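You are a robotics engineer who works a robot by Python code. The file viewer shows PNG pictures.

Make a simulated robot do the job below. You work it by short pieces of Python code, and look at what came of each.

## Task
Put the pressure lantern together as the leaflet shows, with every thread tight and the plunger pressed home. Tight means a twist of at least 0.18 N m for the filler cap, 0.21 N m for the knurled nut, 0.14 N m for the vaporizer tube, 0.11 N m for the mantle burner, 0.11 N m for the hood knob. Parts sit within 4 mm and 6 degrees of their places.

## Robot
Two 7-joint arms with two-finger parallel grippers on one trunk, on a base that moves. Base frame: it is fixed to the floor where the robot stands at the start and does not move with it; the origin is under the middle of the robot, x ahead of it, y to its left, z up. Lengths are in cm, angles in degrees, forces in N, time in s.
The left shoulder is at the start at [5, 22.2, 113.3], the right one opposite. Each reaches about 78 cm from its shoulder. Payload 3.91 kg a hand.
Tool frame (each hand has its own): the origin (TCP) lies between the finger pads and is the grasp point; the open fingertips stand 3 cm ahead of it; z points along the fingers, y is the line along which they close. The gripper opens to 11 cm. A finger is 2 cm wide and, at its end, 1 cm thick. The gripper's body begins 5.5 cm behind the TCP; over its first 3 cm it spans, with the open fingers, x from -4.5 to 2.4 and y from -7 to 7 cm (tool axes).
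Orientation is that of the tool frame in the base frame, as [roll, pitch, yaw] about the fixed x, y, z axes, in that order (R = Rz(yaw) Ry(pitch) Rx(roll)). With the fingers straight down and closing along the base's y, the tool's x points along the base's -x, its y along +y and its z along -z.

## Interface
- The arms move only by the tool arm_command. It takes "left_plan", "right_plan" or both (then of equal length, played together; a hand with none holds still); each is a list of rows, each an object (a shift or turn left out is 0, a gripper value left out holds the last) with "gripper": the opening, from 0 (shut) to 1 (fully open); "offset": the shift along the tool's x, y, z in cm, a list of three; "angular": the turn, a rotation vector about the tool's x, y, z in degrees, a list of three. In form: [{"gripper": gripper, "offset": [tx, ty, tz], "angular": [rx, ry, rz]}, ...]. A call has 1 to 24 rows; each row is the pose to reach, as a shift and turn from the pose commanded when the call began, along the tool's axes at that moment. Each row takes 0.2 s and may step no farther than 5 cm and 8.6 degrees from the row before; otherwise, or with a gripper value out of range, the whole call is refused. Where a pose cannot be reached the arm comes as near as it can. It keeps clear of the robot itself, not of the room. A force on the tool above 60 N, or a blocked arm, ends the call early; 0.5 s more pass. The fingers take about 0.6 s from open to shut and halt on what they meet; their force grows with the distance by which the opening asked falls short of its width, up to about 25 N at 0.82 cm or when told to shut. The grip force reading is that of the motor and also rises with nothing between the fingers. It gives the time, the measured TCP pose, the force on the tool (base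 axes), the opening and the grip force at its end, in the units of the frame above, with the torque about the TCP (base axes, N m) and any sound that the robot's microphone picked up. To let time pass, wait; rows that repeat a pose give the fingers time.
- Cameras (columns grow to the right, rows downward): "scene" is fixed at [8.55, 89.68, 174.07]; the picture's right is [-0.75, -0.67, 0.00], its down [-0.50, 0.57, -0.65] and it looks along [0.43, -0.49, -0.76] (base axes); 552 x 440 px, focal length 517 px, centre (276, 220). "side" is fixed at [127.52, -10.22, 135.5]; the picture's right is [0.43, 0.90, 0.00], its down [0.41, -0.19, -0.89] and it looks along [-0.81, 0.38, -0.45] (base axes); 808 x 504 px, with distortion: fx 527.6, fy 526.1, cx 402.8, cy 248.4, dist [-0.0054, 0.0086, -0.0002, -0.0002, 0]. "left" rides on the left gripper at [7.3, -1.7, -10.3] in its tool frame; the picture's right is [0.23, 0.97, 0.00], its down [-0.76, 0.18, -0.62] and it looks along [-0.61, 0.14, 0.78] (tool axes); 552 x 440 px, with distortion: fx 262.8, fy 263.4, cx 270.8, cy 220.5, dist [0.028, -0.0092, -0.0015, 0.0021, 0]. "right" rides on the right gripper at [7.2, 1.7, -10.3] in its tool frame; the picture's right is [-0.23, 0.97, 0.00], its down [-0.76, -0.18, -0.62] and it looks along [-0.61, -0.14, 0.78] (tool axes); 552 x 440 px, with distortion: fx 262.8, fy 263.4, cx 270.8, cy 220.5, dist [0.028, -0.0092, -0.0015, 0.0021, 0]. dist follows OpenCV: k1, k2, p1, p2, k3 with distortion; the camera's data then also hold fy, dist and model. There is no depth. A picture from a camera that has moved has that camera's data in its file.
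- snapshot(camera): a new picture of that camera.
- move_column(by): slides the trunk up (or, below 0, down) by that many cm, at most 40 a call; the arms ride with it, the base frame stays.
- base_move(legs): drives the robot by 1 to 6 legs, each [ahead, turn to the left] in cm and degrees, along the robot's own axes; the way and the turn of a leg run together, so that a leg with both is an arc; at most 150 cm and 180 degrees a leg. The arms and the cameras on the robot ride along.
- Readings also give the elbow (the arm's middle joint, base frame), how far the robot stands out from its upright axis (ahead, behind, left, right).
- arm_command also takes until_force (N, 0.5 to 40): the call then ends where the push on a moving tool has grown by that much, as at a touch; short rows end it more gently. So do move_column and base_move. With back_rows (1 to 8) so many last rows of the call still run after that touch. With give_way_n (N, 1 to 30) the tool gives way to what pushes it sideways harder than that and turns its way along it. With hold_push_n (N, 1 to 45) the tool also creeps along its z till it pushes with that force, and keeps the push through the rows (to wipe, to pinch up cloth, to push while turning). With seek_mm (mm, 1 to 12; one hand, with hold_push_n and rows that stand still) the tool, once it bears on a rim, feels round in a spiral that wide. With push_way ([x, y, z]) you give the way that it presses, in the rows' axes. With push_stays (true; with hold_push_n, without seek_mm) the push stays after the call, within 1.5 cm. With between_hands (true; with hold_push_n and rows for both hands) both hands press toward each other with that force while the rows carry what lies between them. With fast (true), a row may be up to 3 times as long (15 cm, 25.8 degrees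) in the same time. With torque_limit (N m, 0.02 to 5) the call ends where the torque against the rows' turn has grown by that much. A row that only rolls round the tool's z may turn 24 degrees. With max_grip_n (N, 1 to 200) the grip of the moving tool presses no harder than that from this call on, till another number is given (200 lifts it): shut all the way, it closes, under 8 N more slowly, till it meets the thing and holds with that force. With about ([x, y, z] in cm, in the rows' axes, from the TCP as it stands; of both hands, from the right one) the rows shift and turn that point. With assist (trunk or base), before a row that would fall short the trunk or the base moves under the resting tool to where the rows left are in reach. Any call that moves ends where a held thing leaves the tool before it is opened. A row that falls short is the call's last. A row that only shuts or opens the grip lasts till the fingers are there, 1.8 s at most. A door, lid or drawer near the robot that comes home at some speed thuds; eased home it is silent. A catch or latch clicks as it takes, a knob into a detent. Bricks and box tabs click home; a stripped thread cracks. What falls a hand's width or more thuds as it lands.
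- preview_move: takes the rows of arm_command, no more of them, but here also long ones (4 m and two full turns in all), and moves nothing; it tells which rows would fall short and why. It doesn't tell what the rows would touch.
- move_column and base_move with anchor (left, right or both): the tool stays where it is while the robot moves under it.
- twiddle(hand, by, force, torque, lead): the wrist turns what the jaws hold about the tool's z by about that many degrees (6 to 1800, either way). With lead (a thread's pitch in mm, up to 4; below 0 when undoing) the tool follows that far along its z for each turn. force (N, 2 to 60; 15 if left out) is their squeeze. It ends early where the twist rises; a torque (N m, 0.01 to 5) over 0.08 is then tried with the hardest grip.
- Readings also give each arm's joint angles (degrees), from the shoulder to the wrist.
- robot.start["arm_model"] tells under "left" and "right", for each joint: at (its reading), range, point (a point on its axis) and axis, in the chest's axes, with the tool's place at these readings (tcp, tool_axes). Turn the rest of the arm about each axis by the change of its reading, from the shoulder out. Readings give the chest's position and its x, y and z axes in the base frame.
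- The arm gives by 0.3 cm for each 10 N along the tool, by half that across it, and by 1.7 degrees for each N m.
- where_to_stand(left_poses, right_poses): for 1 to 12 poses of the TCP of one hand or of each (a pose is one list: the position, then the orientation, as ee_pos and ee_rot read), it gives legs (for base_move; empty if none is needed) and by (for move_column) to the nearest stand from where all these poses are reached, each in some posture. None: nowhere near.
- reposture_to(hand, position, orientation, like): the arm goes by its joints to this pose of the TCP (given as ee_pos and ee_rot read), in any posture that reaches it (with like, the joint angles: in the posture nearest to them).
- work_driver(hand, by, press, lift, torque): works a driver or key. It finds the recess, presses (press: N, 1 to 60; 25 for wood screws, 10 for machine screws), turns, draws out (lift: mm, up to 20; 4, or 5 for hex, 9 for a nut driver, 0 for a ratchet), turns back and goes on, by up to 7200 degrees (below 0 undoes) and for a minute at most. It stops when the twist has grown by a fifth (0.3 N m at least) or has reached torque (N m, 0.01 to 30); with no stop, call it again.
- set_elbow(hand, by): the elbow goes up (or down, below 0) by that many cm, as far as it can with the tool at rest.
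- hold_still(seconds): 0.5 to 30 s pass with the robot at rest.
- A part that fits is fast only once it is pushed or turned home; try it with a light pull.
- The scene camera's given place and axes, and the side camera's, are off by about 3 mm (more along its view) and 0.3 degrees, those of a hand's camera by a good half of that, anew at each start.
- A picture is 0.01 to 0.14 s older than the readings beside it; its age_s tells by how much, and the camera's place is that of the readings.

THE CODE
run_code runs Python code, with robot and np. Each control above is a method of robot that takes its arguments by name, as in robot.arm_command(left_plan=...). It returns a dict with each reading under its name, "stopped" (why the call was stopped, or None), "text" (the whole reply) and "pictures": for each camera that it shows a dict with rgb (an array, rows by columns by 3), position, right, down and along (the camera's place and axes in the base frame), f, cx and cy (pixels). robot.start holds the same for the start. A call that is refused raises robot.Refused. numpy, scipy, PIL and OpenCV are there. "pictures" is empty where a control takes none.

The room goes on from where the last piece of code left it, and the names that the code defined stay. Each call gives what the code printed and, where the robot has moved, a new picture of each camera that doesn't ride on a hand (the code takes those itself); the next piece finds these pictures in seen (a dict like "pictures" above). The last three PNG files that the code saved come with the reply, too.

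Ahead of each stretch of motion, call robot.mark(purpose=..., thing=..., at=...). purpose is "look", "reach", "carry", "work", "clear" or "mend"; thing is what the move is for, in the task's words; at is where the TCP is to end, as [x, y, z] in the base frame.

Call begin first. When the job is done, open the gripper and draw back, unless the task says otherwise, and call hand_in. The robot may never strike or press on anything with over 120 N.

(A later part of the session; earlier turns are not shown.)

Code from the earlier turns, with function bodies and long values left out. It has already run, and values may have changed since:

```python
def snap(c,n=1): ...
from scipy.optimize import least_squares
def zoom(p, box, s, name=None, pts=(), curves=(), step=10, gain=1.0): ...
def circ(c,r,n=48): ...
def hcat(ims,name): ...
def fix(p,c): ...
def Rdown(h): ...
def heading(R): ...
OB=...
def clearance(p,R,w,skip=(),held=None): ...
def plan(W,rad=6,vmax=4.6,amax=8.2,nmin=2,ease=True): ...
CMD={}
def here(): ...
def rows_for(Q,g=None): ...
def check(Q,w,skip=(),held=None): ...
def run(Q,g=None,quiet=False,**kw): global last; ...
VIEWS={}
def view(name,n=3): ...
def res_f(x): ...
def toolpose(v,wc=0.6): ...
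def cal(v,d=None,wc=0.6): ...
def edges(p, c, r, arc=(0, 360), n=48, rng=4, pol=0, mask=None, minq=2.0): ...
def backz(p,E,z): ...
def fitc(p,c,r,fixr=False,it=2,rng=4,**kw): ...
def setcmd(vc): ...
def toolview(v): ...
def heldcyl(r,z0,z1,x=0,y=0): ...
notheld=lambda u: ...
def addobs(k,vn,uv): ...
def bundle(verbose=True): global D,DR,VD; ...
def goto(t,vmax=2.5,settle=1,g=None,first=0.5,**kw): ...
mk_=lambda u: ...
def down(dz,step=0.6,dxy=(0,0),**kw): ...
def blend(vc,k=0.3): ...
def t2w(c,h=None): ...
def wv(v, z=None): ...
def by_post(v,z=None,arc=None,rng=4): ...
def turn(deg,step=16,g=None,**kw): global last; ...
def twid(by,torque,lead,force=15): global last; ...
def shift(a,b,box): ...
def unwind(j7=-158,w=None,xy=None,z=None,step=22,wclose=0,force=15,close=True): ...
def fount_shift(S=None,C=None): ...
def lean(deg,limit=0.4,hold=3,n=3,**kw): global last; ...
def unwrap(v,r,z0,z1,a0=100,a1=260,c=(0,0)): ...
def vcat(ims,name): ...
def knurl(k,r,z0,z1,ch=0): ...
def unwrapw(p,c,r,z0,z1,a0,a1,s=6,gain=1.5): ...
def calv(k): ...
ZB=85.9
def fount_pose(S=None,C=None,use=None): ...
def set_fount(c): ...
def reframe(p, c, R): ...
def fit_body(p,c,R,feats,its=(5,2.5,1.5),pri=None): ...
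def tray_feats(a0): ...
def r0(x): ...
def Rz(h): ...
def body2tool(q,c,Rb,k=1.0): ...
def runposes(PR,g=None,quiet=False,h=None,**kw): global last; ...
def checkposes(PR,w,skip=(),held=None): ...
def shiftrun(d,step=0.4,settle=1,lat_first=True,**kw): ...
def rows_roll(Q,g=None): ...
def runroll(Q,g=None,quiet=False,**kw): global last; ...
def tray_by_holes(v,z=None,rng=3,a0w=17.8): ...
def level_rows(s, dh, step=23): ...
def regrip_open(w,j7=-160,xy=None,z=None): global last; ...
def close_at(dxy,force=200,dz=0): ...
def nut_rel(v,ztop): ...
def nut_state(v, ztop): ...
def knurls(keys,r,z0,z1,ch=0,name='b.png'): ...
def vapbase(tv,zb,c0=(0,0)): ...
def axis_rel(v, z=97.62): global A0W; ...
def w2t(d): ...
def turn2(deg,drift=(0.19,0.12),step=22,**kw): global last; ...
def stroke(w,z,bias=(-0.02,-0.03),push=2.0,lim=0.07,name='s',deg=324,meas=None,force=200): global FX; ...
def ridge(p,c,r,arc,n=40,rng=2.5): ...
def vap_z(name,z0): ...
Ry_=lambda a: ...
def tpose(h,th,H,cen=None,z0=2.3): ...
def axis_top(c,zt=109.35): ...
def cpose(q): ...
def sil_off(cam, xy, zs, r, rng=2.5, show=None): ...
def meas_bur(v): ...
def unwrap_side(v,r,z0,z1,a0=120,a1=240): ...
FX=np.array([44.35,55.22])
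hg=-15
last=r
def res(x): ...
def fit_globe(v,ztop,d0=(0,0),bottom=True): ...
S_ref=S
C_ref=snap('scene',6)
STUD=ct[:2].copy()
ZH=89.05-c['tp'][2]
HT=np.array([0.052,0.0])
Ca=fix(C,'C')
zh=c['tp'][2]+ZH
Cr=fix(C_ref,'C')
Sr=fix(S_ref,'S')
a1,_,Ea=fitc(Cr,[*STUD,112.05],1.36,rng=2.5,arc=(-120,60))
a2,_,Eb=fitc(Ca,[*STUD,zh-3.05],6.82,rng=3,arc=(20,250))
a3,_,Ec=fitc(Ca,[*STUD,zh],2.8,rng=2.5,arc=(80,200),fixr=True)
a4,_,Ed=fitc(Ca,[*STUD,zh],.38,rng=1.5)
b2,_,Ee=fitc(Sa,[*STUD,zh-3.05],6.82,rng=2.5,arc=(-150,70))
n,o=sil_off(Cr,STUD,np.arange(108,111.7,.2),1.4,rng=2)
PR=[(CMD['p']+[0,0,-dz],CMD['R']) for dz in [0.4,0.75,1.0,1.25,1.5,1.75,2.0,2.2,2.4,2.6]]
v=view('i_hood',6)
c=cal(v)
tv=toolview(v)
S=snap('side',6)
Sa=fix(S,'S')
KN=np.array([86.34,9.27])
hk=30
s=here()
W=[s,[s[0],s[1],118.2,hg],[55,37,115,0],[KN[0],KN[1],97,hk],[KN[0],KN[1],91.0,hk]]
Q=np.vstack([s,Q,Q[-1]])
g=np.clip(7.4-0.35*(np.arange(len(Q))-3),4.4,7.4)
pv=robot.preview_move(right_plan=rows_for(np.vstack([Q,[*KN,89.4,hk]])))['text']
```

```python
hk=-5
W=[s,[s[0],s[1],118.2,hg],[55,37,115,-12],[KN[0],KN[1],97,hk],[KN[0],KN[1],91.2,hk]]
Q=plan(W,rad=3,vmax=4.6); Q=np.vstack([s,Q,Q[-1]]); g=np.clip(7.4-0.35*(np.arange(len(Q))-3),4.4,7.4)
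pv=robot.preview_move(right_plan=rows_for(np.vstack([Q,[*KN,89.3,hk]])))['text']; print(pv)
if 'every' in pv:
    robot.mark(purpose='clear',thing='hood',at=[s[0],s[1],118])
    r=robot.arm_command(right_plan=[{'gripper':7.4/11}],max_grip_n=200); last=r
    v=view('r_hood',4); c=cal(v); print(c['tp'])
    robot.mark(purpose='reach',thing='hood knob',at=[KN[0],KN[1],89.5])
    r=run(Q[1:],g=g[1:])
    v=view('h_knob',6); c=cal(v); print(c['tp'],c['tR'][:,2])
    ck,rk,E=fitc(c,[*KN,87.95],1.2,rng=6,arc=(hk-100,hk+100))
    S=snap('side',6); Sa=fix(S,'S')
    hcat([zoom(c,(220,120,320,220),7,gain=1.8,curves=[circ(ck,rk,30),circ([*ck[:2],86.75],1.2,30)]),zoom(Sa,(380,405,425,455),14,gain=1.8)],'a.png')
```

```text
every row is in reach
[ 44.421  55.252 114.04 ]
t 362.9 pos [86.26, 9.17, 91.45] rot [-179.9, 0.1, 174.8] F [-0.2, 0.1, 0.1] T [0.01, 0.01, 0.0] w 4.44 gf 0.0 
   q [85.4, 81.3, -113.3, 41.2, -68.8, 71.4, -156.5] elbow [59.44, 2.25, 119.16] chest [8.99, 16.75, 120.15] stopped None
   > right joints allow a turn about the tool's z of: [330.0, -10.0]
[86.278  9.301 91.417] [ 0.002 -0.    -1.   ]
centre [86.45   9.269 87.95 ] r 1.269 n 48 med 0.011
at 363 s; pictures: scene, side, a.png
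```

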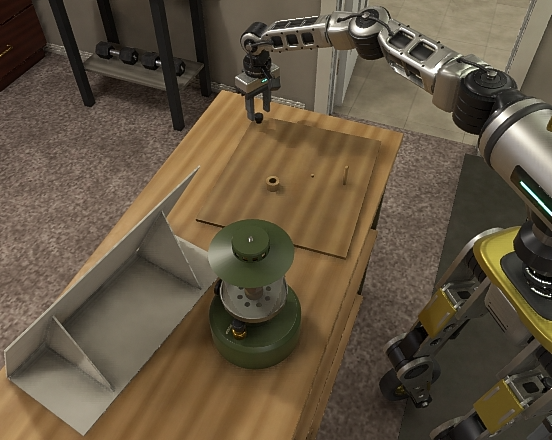

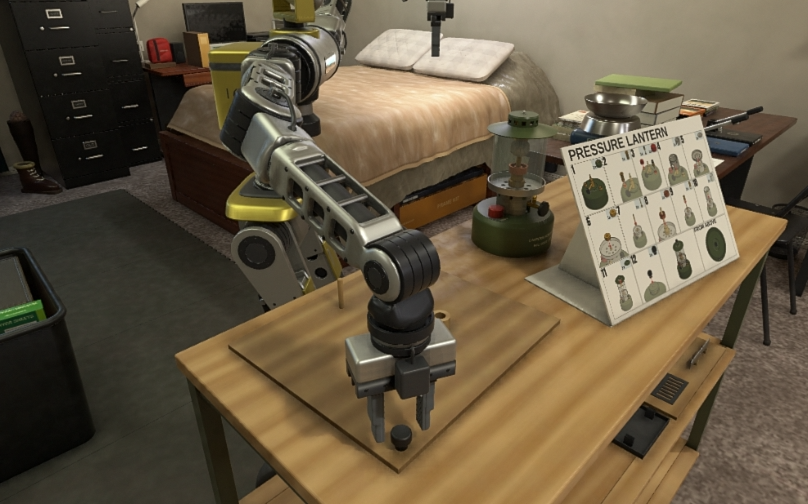

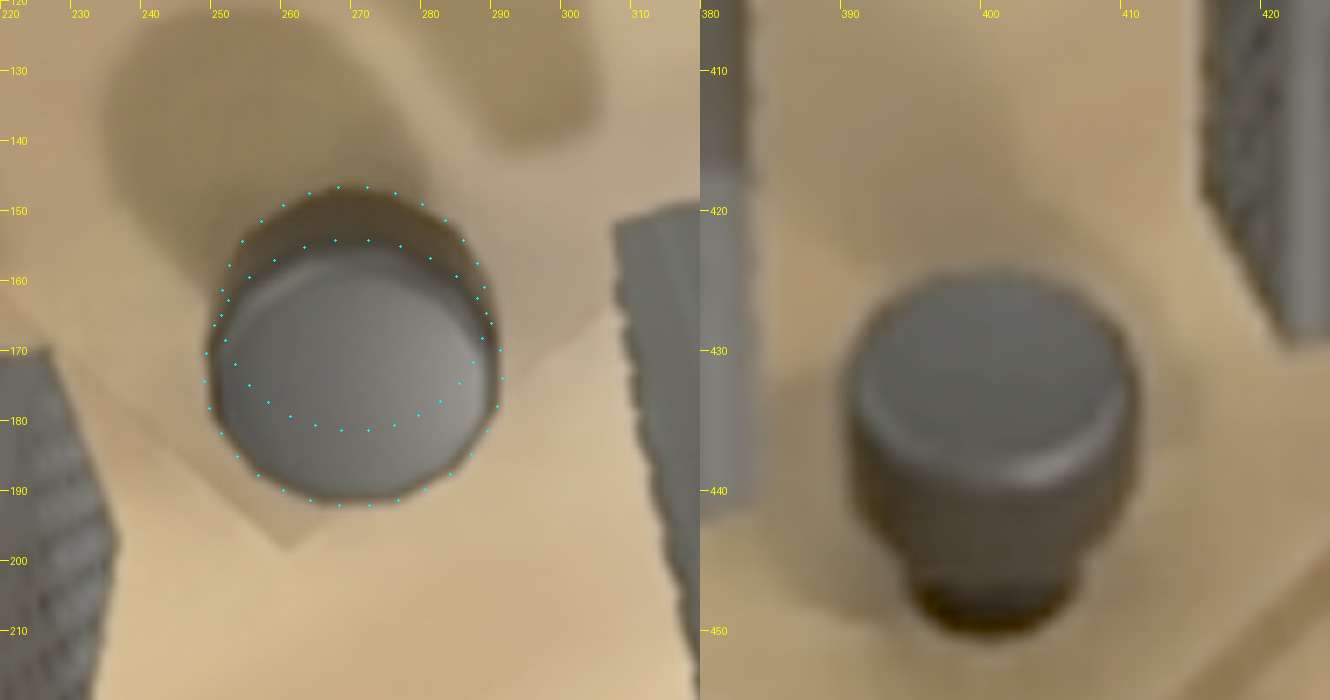

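```python
CMD['p']=c['tp'].copy(); KN=ck[:2].copy()
s=here(); t=np.array([*KN,89.45,hk])
r=run([s+(t-s)*[1,1,.4,1],s+(t-s)*[1,1,.85,1],t,t,t],g=[4.4,4.4,4.2,3.7,0],max_grip_n=200)
v=view('g_knob',6); c=cal(v); print(c['tp'],c['tR'][:,2]); tv=toolview(v); ZK=c['tp'][2]
def fit_knob(v,ztop,d0=(0,0),rng=4):
    tv=toolview(v); x=np.array([*d0,ztop])
    for it in range(2):
        E1=edges(tv,[x[0],x[1],ztop-0.1],1.265,arc=(-50,50),n=24,rng=rng if it==0 else 2,minq=1.0); E2=edges(tv,[x[0],x[1],ztop-1.15],1.265,arc=(125,235),n=24,rng=rng if it==0 else 2,minq=1.0)
        B=np.vstack([backz(tv,E1,ztop-.1),backz(tv,E2,ztop-1.15)])
        s=least_squares(lambda y:np.hypot(B[:,0]-y[0],B[:,1]-y[1])-1.265,x[:2],loss='soft_l1',f_scale=.02); x[:2]=s.x
    print('knob',x[:2],len(E1),len(E2),np.median(abs(s.fun))); return x[:2],list(E1)+list(E2)
kx,pts=fit_knob(v,88.06-ZK)
zoom(tv,(220,130,320,235),7,'a.png',gain=1.8,pts=pts)
OB.pop('knob',None)
KB=ZK-ZB; zo=113.05+0.7+KB; print(KB,zo)
heldk=np.vstack([heldcyl(1.3,KB-2.2,KB-1),heldcyl(0.7,KB-1,KB),heldcyl(0.1,KB-1,KB)])
CMD['p']=(c['tp']+np.array(last['right_ee_pos']))/2; s=here()
W=[s,[s[0]-.3,s[1],s[2]+5,hk],[54,35,117,58],[FX[0],FX[1],zo+1.3,95],[FX[0],FX[1],zo,95]]
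Q=plan(W,rad=3,vmax=4.5); Q=np.vstack([Q,Q[-1]]); print(Q.round(1)); check(Q,2.5,held=heldk)
print([clearance(q[:3],Rdown(q[3]),2.5,(),heldk) for q in Q[8:]])
```

```text
t 364.6 pos [86.56, 9.19, 89.37] rot [-179.9, 0.0, 174.8] F [-0.6, 0.0, -0.2] T [-0.02, 0.02, -0.01] w 2.45 gf 24.7 
   q [79.9, 78.5, -113.7, 37.1, -63.3, 68.9, -159.2] elbow [59.84, 3.66, 118.04] chest [9.0, 16.75, 120.14] stopped None
   > right joints allow a turn about the tool's z of: [330.0, -10.0]
[86.52  9.25 89.42] [ 0.001 -0.001 -1.   ]
knob [-0.016 -0.02 ] 24 24 0.019306110014673084
3.5202863062286696 117.27028630622867
[[ 86.4   9.2  91.5  -5. ]
 [ 85.3  10.   94.8  -3.1]
 [ 82.4  12.3  97.1   2.4]
 [ 79.5  14.6  99.1   8.2]
 [ 76.6  16.9 101.2  13.9]
 [ 73.6  19.3 103.2  19.6]
 [ 70.7  21.6 105.3  25.3]
 [ 67.8  24.  107.3  31.1]
 [ 64.9  26.3 109.4  36.8]
 [ 61.9  28.7 111.4  42.5]
 [ 59.   31.  113.5  48.2]
 [ 56.1  33.3 115.6  54. ]
 [ 53.4  36.3 117.   60.4]
 [ 51.5  40.2 117.4  67.4]
 [ 49.7  44.  117.7  74.5]
 [ 47.9  47.9 118.   81.5]
 [ 46.   51.7 118.3  88.6]
 [ 44.7  54.4 118.3  93.5]
 [ 44.4  55.2 117.3  95. ]
 [ 44.4  55.2 117.3  95. ]]
rows 20 min clearance (0.7, 'studin') at [ 44.35  55.22 117.27  95.  ] | every row is in reach
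[(16.43, 'leaflet'), (15.44, 'leaflet'), (15.42, 'leaflet'), (15.6, 'leaflet'), (12.4, 'brimin'), (8.76, 'brimin'), (5.83, 'brimin'), (4.18, 'hoodin'), (2.35, 'hoodin'), (1.7, 'studin'), (0.7, 'studin'), (0.7, 'studin')]
at 365 s; pictures: scene, side, a.png
```

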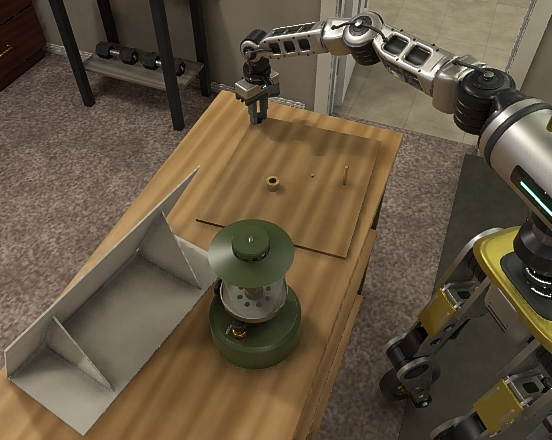

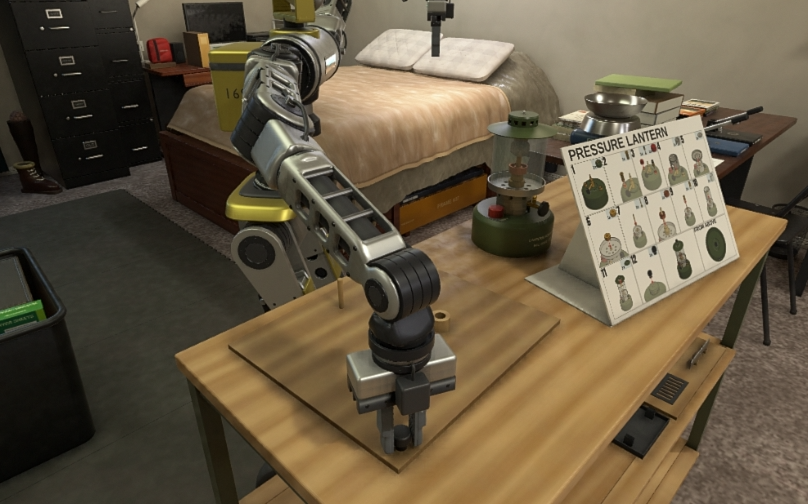

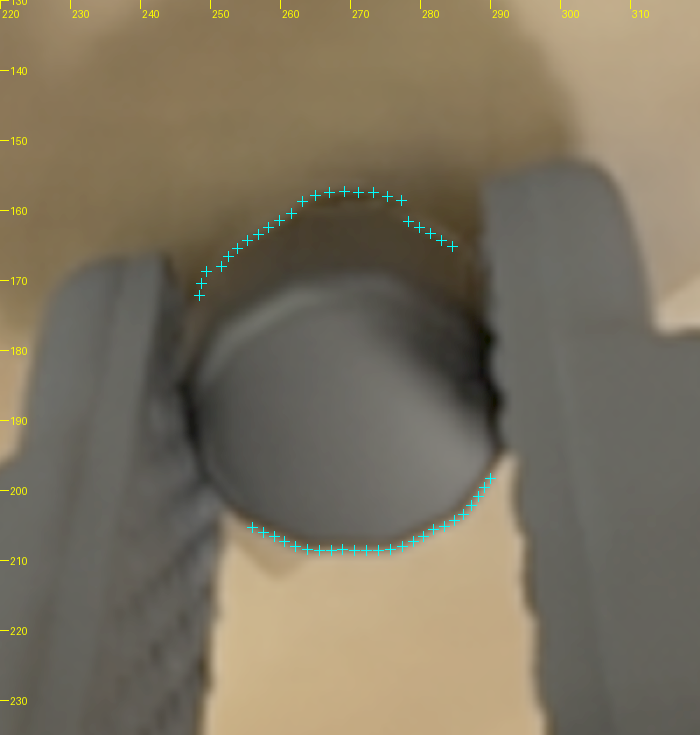

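```python
zo=117.55; FX=np.array([44.38,55.24])
W=[s,[s[0]-.3,s[1],s[2]+5,hk],[54,35,117.3,58],[FX[0],FX[1],zo+1.2,95],[FX[0],FX[1],zo,95]]
Q=plan(W,rad=3,vmax=4.5); Q=np.vstack([Q,Q[-1]])
robot.mark(purpose='carry',thing='hood knob',at=[FX[0],FX[1],116.3])
r=run(Q)
v=view('o_knob',6); c=cal(v); print(c['tp'],c['tR'][:,2]); tv=toolview(v)
kx,pts=fit_knob(v,88.06-ZK)
def hood_axis(v,zt=112.38,c0=None):
    c=cal(v); h=heading(c['tR']); c0=FX if c0 is None else c0
    a,ra,Ea=fitc(c,[*c0,zt],2.8,rng=4,arc=(h+115,h+245),fixr=True,pol=-1); b,rb,Eb=fitc(c,[*c0,zt-3.05],6.82,rng=5,arc=(h+80,h+280))
    print('   rel tool: top',a[:2]-c['tp'][:2],'brim',b[:2]-c['tp'][:2]); return a[:2]-c['tp'][:2],b[:2]-c['tp'][:2],list(Ea)+list(Eb)
print('reference (hood held, known stud):'); hood_axis(VIEWS['r_hood'])
da,db,pp=hood_axis(v)
S=snap('side',6); Sa=fix(S,'S')
hcat([zoom(c,(150,10,390,250),3.3,gain=1.5,pts=pp,step=20,curves=[circ([*(c['tp'][:2]+db),112.38],.39,12)]),zoom(Sa,(500,80,550,130),15.8,gain=1.5)],'a.png')
```

```text
t 368.9 pos [44.28, 55.14, 117.38] rot [-179.9, -0.2, -85.1] F [-0.4, -0.6, 0.5] T [-0.02, 0.0, 0.0] w 2.45 gf 24.7 
   q [107.9, 25.1, -86.8, 73.3, -77.2, 105.0, -162.7] elbow [52.81, 28.79, 128.46] chest [8.86, 16.78, 119.94] stopped None
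   > right joints allow a turn about the tool's z of: [350.0, -10.0]
[ 44.199  55.141 117.382] [ 0.001 -0.002 -1.   ]
knob [-0.012 -0.029] 24 24 0.017639144141653684
reference (hood held, known stud):
centre [ 44.469  55.238 112.38 ] r 2.800 n 48 med 0.005
centre [ 44.504  55.226 109.33 ] r 6.854 n 48 med 0.006
   rel tool: top [ 0.049 -0.014] brim [ 0.083 -0.026]
centre [ 44.338  55.235 112.38 ] r 2.800 n 44 med 0.004
centre [ 44.358  55.257 109.33 ] r 6.827 n 48 med 0.008
   rel tool: top [0.139 0.094] brim [0.159 0.116]
at 369 s; pictures: scene, side, a.png
```

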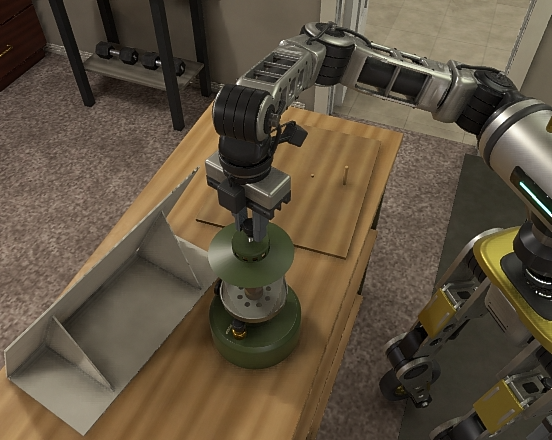

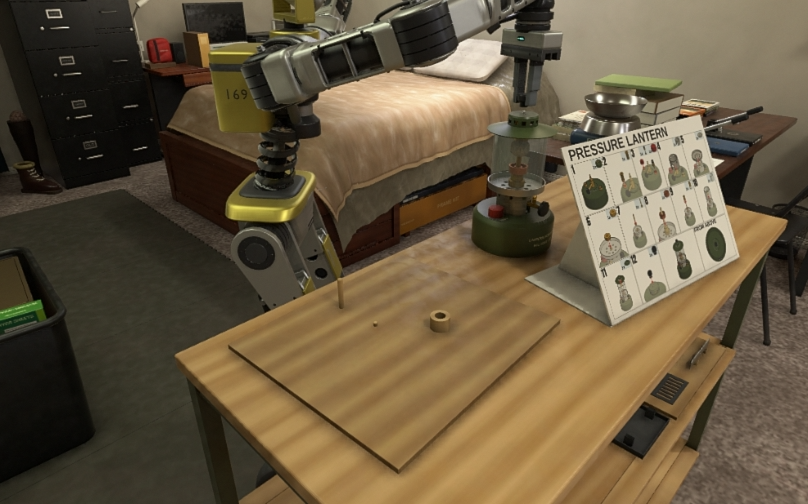

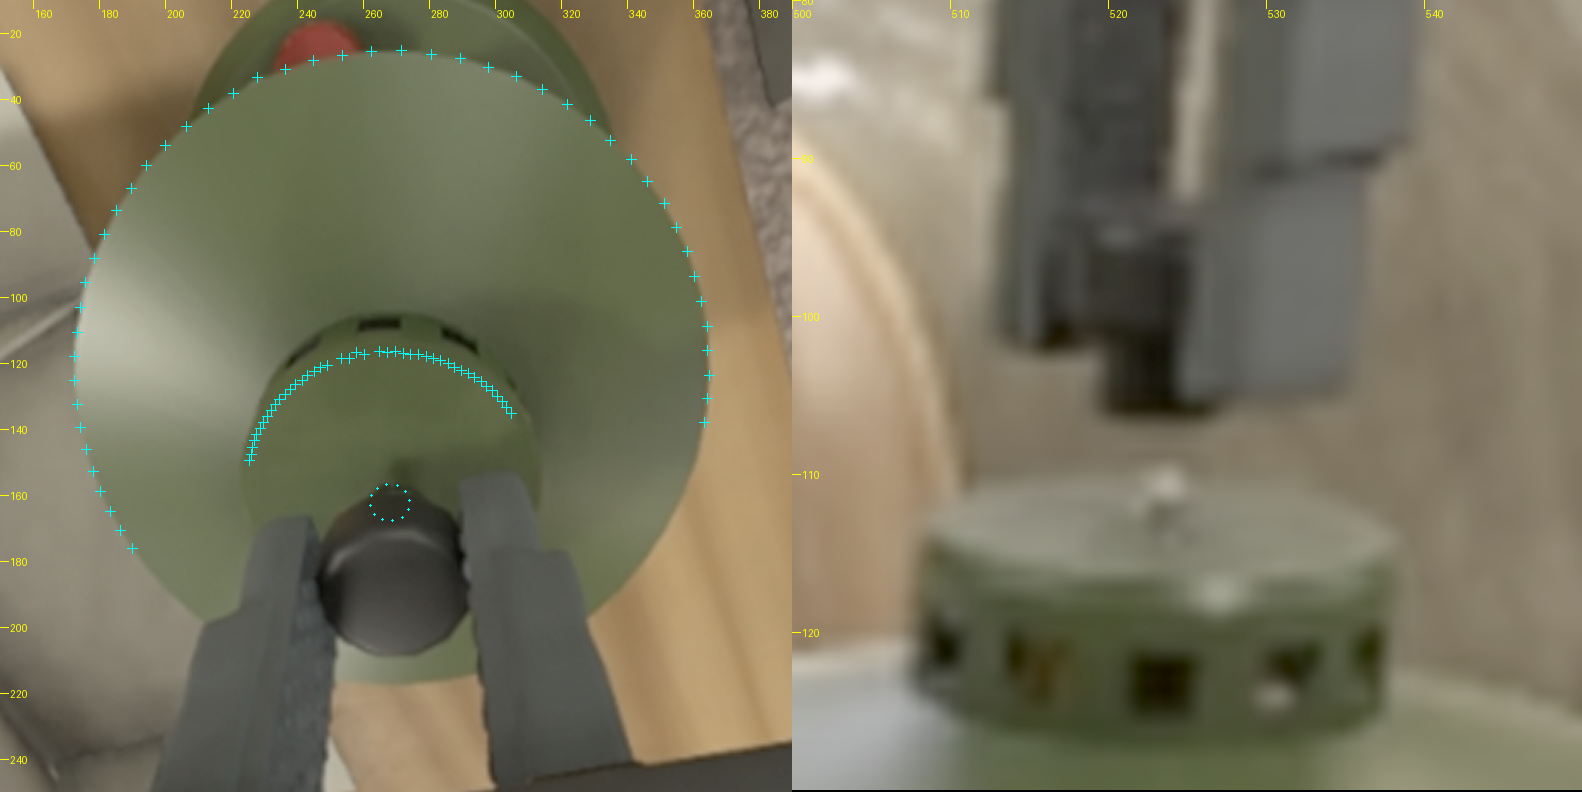

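```python
CMD['p']=(c['tp']+np.array(last['right_ee_pos']))/2
r=down(1.5,step=0.25,dxy=(0.105,0.07),until_force=2.5)
v=view('t_knob',6); c=cal(v); print(c['tp'],'knob bottom z',c['tp'][2]-KB)
kx,pts=fit_knob(v,88.06-ZK); da,db,pp=hood_axis(v)
S=snap('side',6); Sa=fix(S,'S')
hcat([zoom(c,(215,110,325,230),6,gain=1.8,step=20),zoom(Sa,(500,85,550,130),16,gain=1.5)],'a.png')
```

```text
t 370.8 pos [44.3, 55.3, 116.37] rot [-179.9, -0.2, -85.1] F [0.0, -0.4, 0.2] T [0.0, -0.07, 0.01] w 2.45 gf 25.4 
   q [106.9, 25.5, -87.9, 74.4, -77.6, 103.2, -162.5] elbow [53.12, 28.69, 128.71] chest [8.92, 16.86, 120.35] stopped stopped in row 6 (right hand): the force on the tool changed by as much as was asked; the commanded pose now lies on the row's line, as far along as the tool got
   > right joints allow a turn about the tool's z of: [350.0, -10.0]
   > stopped in row 6 (right hand): the force on the tool changed by as much as was asked; the commanded pose now lies on the row's line, as far along as the tool got
[ 44.276  55.316 116.347] knob bottom z 112.82670526364322
knob [-0.035 -0.042] 24 24 0.020087224087525613
centre [ 44.2    55.209 112.38 ] r 2.800 n 24 med 0.042
centre [ 44.337  55.248 109.33 ] r 6.815 n 48 med 0.006
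   rel tool: top [-0.076 -0.107] brim [ 0.061 -0.067]
at 371 s; pictures: scene, side, a.png
```

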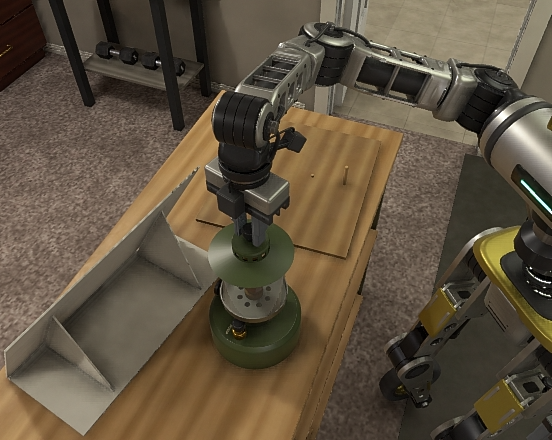

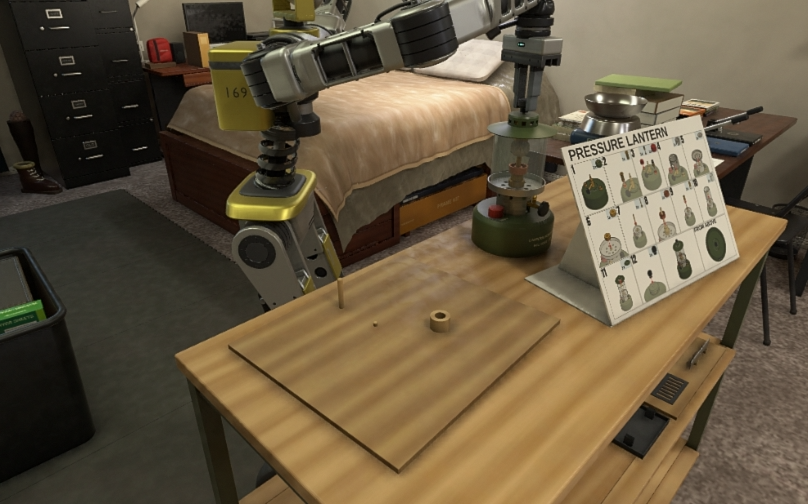

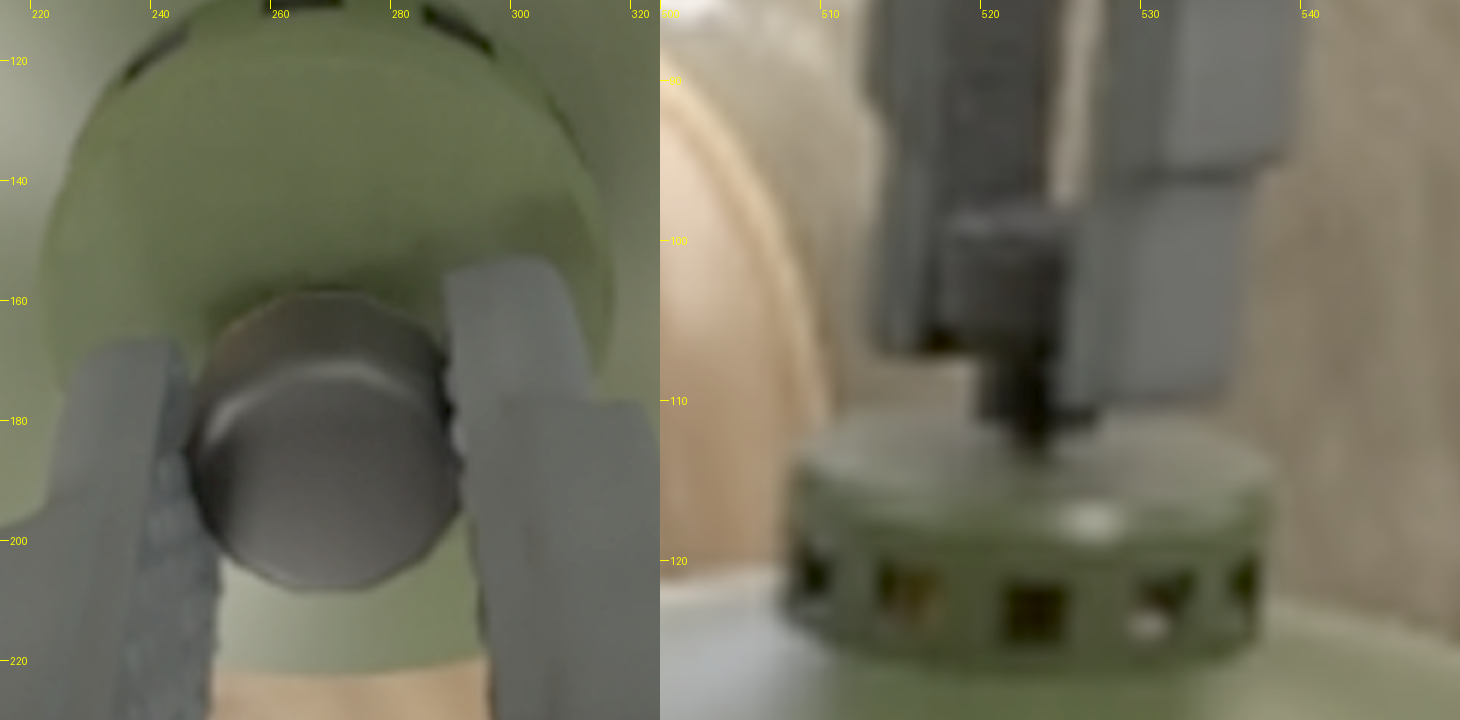

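```python
robot.mark(purpose='work',thing='hood knob',at=[FX[0],FX[1],116.0])
r=turn(326,step=21,hold_push_n=2.5,torque_limit=0.09)
v=view('k1e',6); c=cal(v); print(c['tp'],'knob bottom z',c['tp'][2]-KB)
kx,pts=fit_knob(v,88.06-ZK); da,db,pp=hood_axis(v)
S=snap('side',6); Sa=fix(S,'S')
hcat([zoom(c,(215,110,325,230),6,gain=1.8,step=20),zoom(Sa,(500,85,550,130),16,gain=1.5)],'a.png')
```

```text
t 374.4 pos [44.45, 55.38, 116.2] rot [179.8, 0.0, -50.8] F [-1.3, -1.3, 1.8] T [-0.05, 0.01, 0.02] w 2.45 gf 24.0 
   q [119.1, 24.0, -108.4, 74.4, -62.9, 92.0, 159.2] elbow [51.53, 27.38, 133.35] chest [8.91, 16.83, 120.35] stopped None
   > right joints allow a turn about the tool's z of: [30.0, -330.0]
   turned 325.7
[ 44.313  55.329 116.236] knob bottom z 112.71557848819914
knob [-0.045  0.072] 24 24 0.04321445922256084
centre [ 44.542  55.023 112.38 ] r 2.800 n 42 med 0.018
centre [ 44.39   55.285 109.33 ] r 6.817 n 48 med 0.006
   rel tool: top [ 0.229 -0.306] brim [ 0.077 -0.043]
at 374 s; pictures: scene, side, a.png
```

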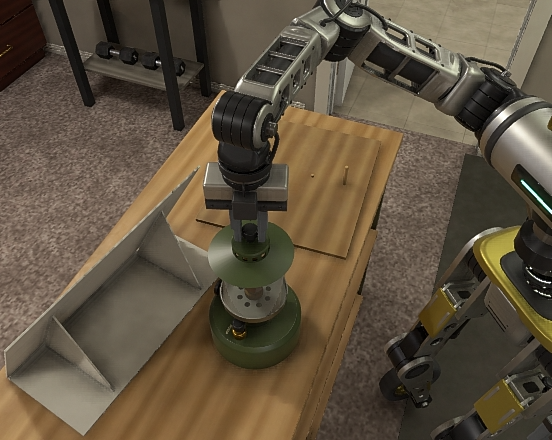

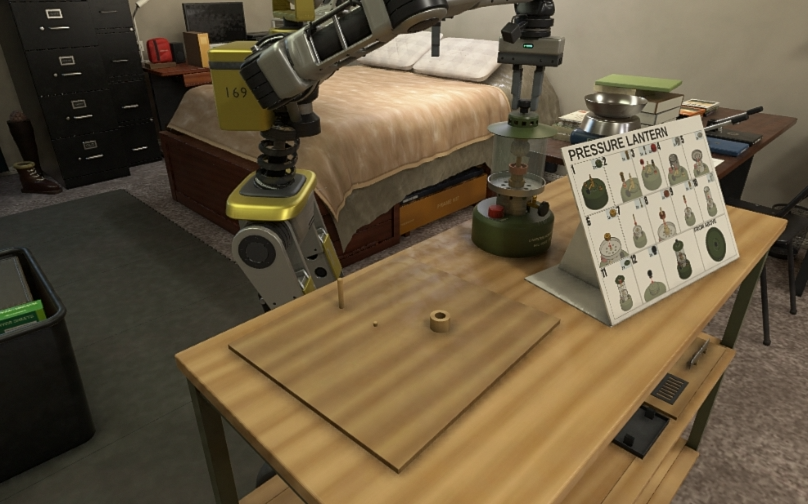

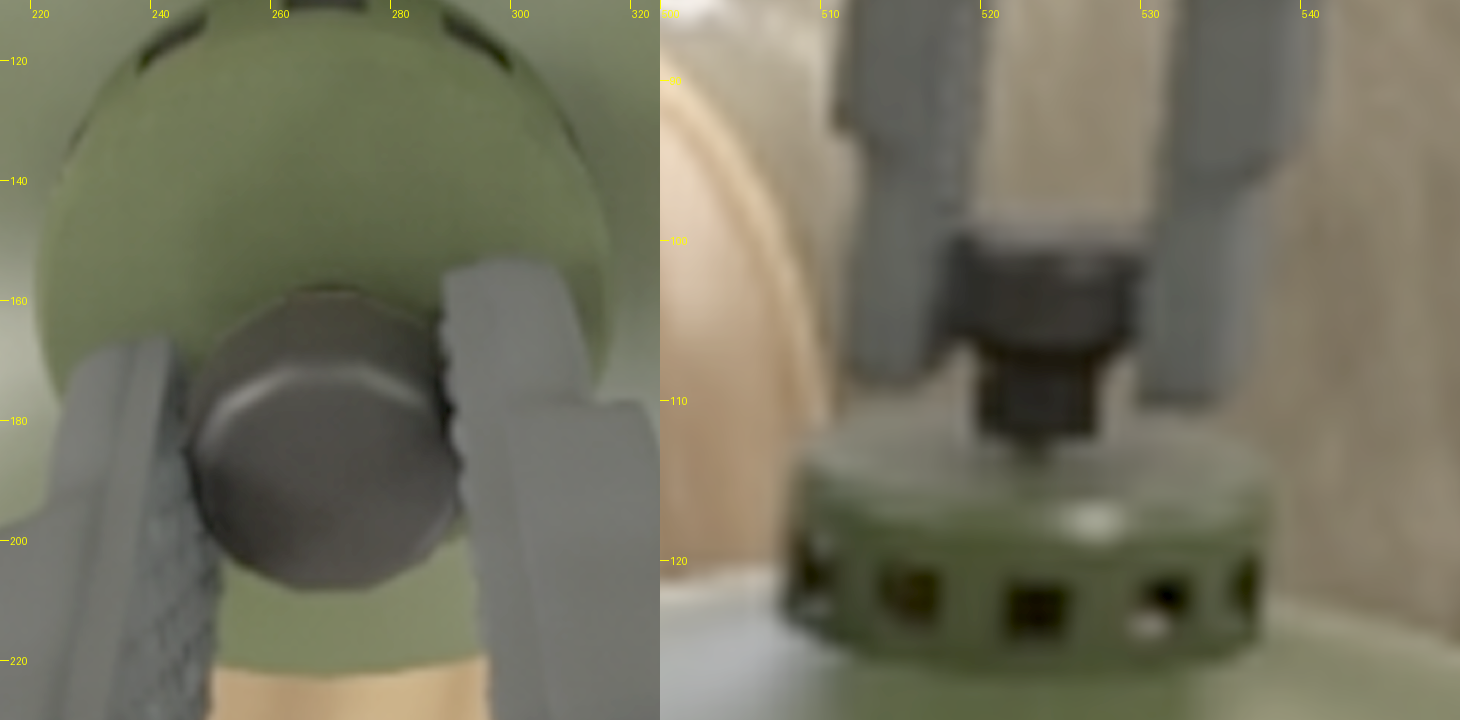

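```python
KT={'z':c['tp'][2]+(88.06-ZK)}
def kstroke(back,deg,name):
    r=regrip_open(3.9,j7=last['right_joint angles'][6]-back,z=KT['z']+1.38)
    v=view(name,4); c=cal(v)
    dt,pts=fit_knob(v,KT['z']-c['tp'][2],rng=5); da,db,pp=hood_axis(v); dh=w2t(db)-[0.03,-0.03]; print('   by brim',dh)
    dt=(dt+[0.02,0.02]+dh)/2
    setcmd(c); print('at',c['tp'],'correct',dt); assert np.abs(dt).max()<0.45
    r=close_at(dt); print('closed F',r['right_wrist_force'],'T',r['right_ft_torque'],'w',r['right_gripper_width'],r['right_ee_pos'])
    r=turn(deg,step=21,hold_push_n=2.0,torque_limit=0.08)
    if not r['stopped']: KT['z']-=0.15*deg/360
    return r
r=kstroke(300,306,'k2')
if not r['stopped']: r=kstroke(330,330,'k3')
v=view('k3e',4); c=cal(v); print(c['tp'],KT)
S=snap('side',6); Sa=fix(S,'S')
hcat([zoom(c,(215,110,325,230),6,gain=1.8,step=20),zoom(Sa,(500,85,550,130),16,gain=1.5)],'a.png')
```

```text
knob [-0.    -0.017] 24 24 0.01921059868894781
centre [ 44.119  55.233 112.38 ] r 2.800 n 41 med 0.023
centre [ 44.415  55.325 109.33 ] r 6.805 n 48 med 0.005
   rel tool: top [-0.244 -0.158] brim [ 0.052 -0.066]
   by brim [-0.073 -0.042]
at [ 44.363  55.391 116.167] correct [-0.027 -0.019]
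closed F [-0.6, -0.2, 0.9] T [0.06, 0.08, 0.04] w 2.41 [44.31, 55.33, 116.21]
t 382.6 pos [44.29, 55.42, 116.09] rot [179.9, -0.5, -57.3] F [-0.4, -0.1, 3.4] T [-0.06, 0.13, 0.02] w 2.41 gf 25.4 
   q [112.9, 25.2, -98.5, 74.5, -70.4, 97.3, 167.9] elbow [52.69, 28.08, 131.03] chest [8.89, 16.84, 120.4] stopped None
   > right joints allow a turn about the tool's z of: [0.0, -340.0]
   turned 306.4
knob [0.043 0.02 ] 24 24 0.021433753383046983
centre [ 44.314  54.987 112.38 ] r 2.800 n 35 med 0.015
centre [ 44.367  55.326 109.33 ] r 6.817 n 48 med 0.005
   rel tool: top [-0.029 -0.387] brim [ 0.023 -0.049]
   by brim [-0.08   0.009]
at [ 44.343  55.374 116.07 ] correct [-0.008  0.025]
closed F [-0.6, 0.6, -0.1] T [0.0, -0.01, -0.02] w 2.43 [44.41, 55.29, 115.99]
t 391.2 pos [44.36, 55.34, 115.92] rot [179.9, 0.0, -57.2] F [-1.3, -1.0, 2.3] T [-0.01, 0.04, 0.02] w 2.43 gf 24.4 
   q [116.9, 24.7, -105.2, 74.7, -65.6, 93.4, 166.4] elbow [52.52, 27.43, 132.43] chest [8.9, 16.84, 120.33] stopped None
   > right joints allow a turn about the tool's z of: [10.0, -340.0]
   turned 330.4
[ 44.28   55.296 115.935] {'z': np.float64(114.61057848819914)}
at 391 s; pictures: scene, side, a.png
```

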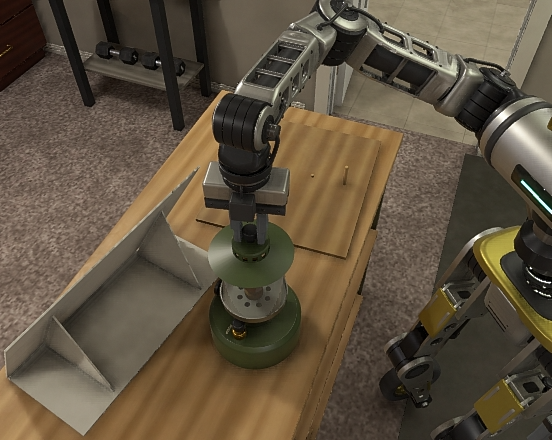

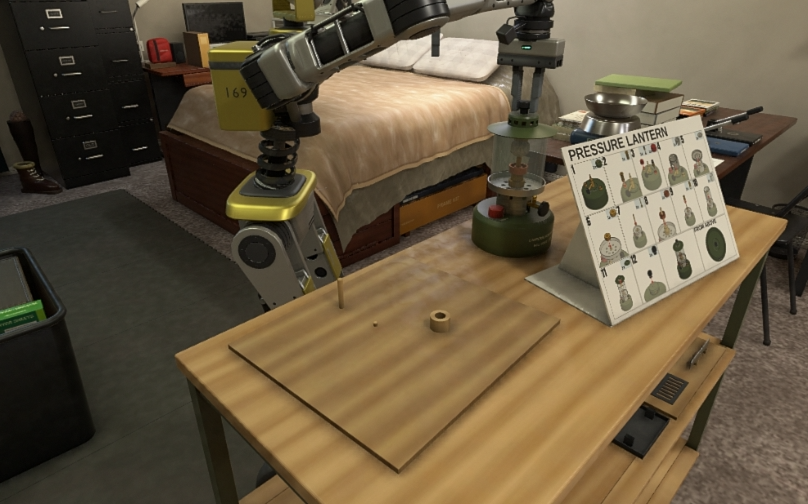

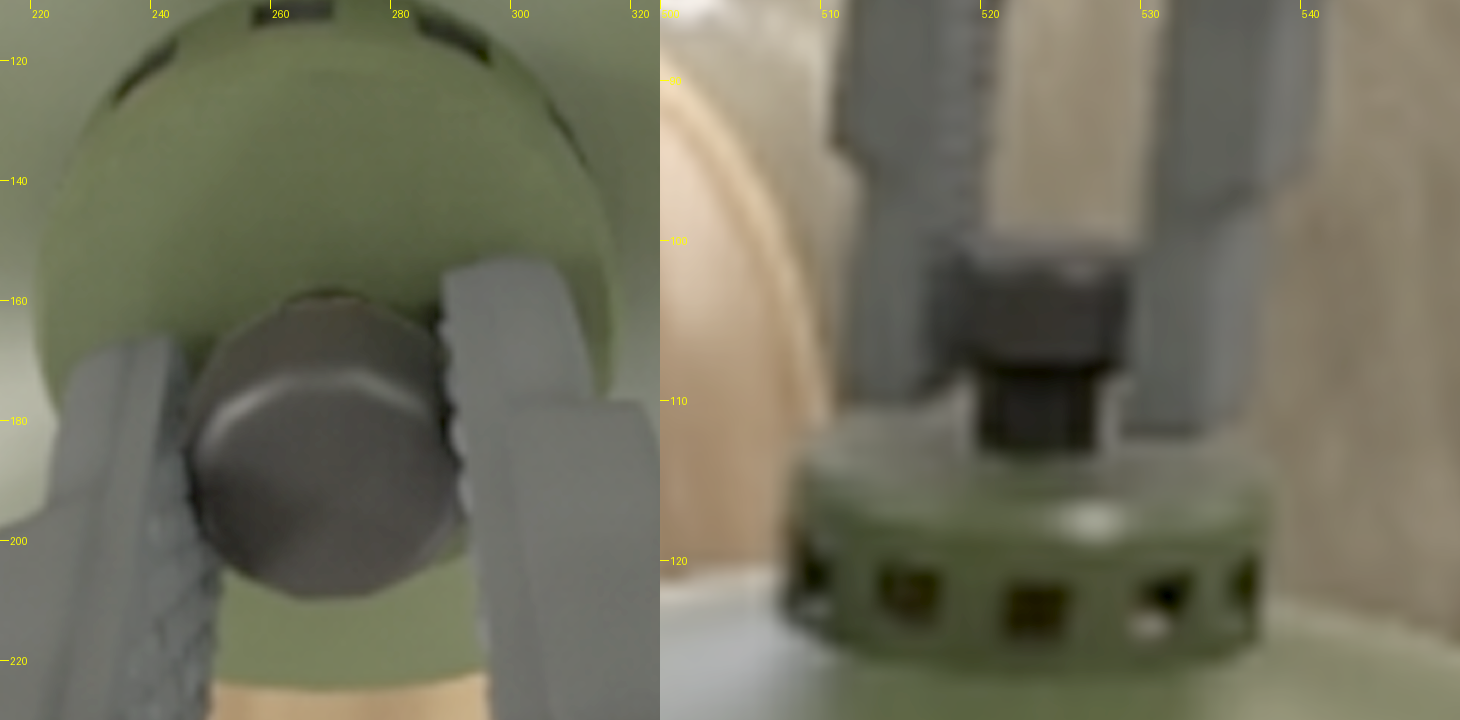

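```python
r=kstroke(330,328,'k4')
v=view('k4e',4); c=cal(v); print(c['tp'],KT)
S=snap('side',6); Sa=fix(S,'S')
hcat([zoom(c,(215,110,325,230),6,gain=1.8,step=20),zoom(Sa,(500,85,550,130),16,gain=1.5)],'a.png')
```

```text
knob [ 0.033 -0.064] 24 24 0.02269283718951476
centre [ 44.31   54.991 112.38 ] r 2.800 n 35 med 0.020
centre [ 44.383  55.306 109.33 ] r 6.808 n 48 med 0.006
   rel tool: top [ 0.005 -0.41 ] brim [ 0.079 -0.095]
   by brim [-0.128 -0.044]
at [ 44.305  55.4   115.946] correct [-0.038 -0.044]
closed F [0.6, 0.4, 0.3] T [0.0, -0.03, 0.02] w 2.42 [44.4, 55.3, 115.91]
t 399.6 pos [44.37, 55.18, 115.86] rot [-179.9, 0.1, -55.3] F [0.7, 0.4, 2.8] T [-0.03, -0.06, 0.03] w 2.42 gf 24.9 
   q [115.6, 25.2, -102.7, 75.2, -67.5, 94.7, 165.4] elbow [52.52, 27.54, 132.09] chest [9.01, 16.69, 120.19] stopped None
   > right joints allow a turn about the tool's z of: [10.0, -340.0]
   turned 328.1
[ 44.268  55.185 115.854] {'z': np.float64(114.47391182153247)}
at 400 s; pictures: scene, side, a.png
```

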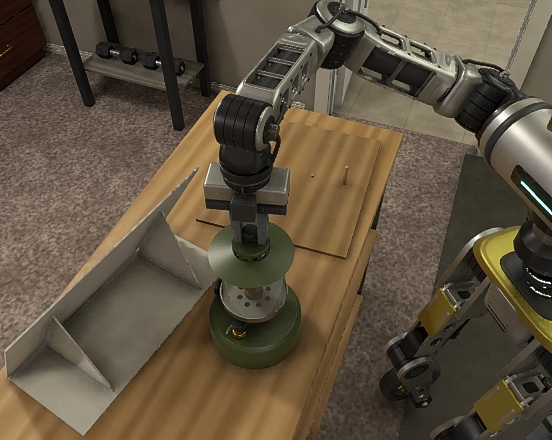

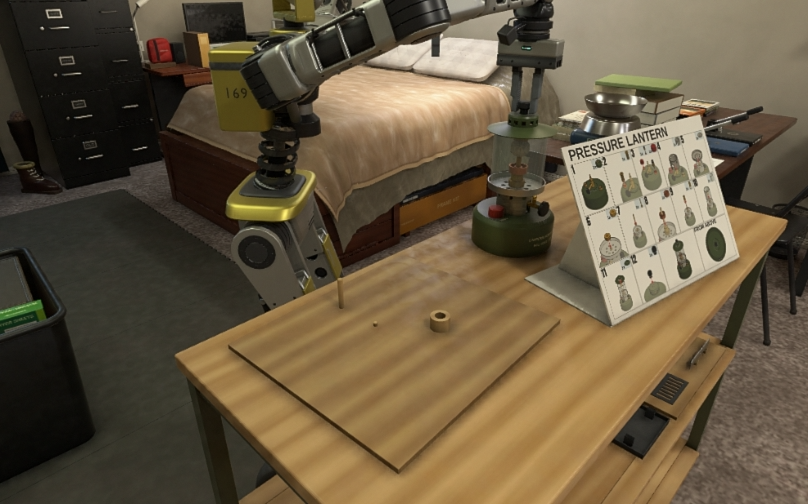

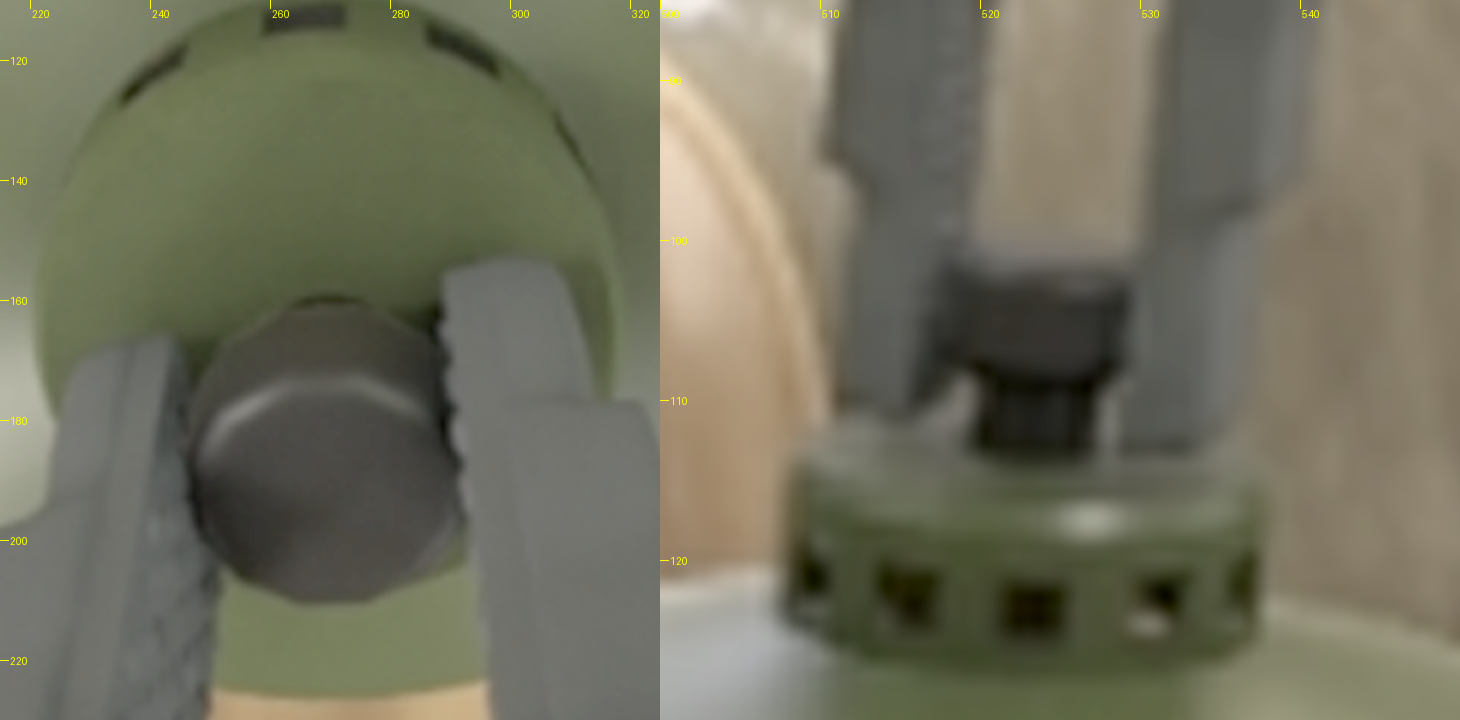

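```python
r=regrip_open(3.9,j7=last['right_joint angles'][6]-300,z=KT['z']+1.42)
v=view('k5',4); c=cal(v)
dt,pts=fit_knob(v,KT['z']-c['tp'][2],rng=5); da,db,pp=hood_axis(v); dh=w2t(db)-[-0.03,-0.03]; print('   by brim',dh)
dt=(dt+[0.02,0.02]+dh)/2
setcmd(c); print('at',c['tp'],'correct',dt); assert np.abs(dt).max()<0.45
r=close_at(dt); print('closed F',r['right_wrist_force'],'T',r['right_ft_torque'],'w',r['right_gripper_width'],r['right_ee_pos'])
r=turn(285,step=15,hold_push_n=2.0,torque_limit=0.09)
v=view('k5e',4); c=cal(v); print(c['tp'],KT)
S=snap('side',6); Sa=fix(S,'S')
hcat([zoom(c,(215,110,325,230),6,gain=1.8,step=20),zoom(Sa,(500,85,550,130),16,gain=1.5)],'a.png')
```

```text
knob [ 0.249 -0.09 ] 24 24 0.020666111410372445
centre [ 44.12   55.227 112.38 ] r 2.800 n 44 med 0.028
centre [ 44.404  55.297 109.33 ] r 6.823 n 48 med 0.004
   rel tool: top [-0.142 -0.027] brim [0.142 0.043]
   by brim [ 0.129 -0.08 ]
at [ 44.262  55.254 115.883] correct [ 0.199 -0.075]
closed F [-1.1, -1.1, 0.4] T [0.02, 0.08, 0.02] w 2.43 [44.4, 55.17, 115.82]
t 407.2 pos [44.35, 55.21, 115.93] rot [-179.9, 0.5, 85.2] F [-1.6, -2.4, -0.1] T [-0.05, 0.03, -0.06] w 2.4 gf 24.6 
   q [109.4, 25.8, -92.9, 74.7, -74.2, 100.3, 26.4] elbow [53.16, 28.59, 129.25] chest [8.96, 16.79, 120.32] stopped stopped in row 13 (right hand): the torque grew by the amount asked; the commanded pose is now the measured one
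   > right joints allow a turn about the tool's z of: [150.0, -200.0]
   > stopped in row 13 (right hand): the torque grew by the amount asked; the commanded pose is now the measured one
   turned 159.9
[ 44.375  55.201 115.872] {'z': np.float64(114.47391182153247)}
at 407 s; pictures: scene, side, a.png
```

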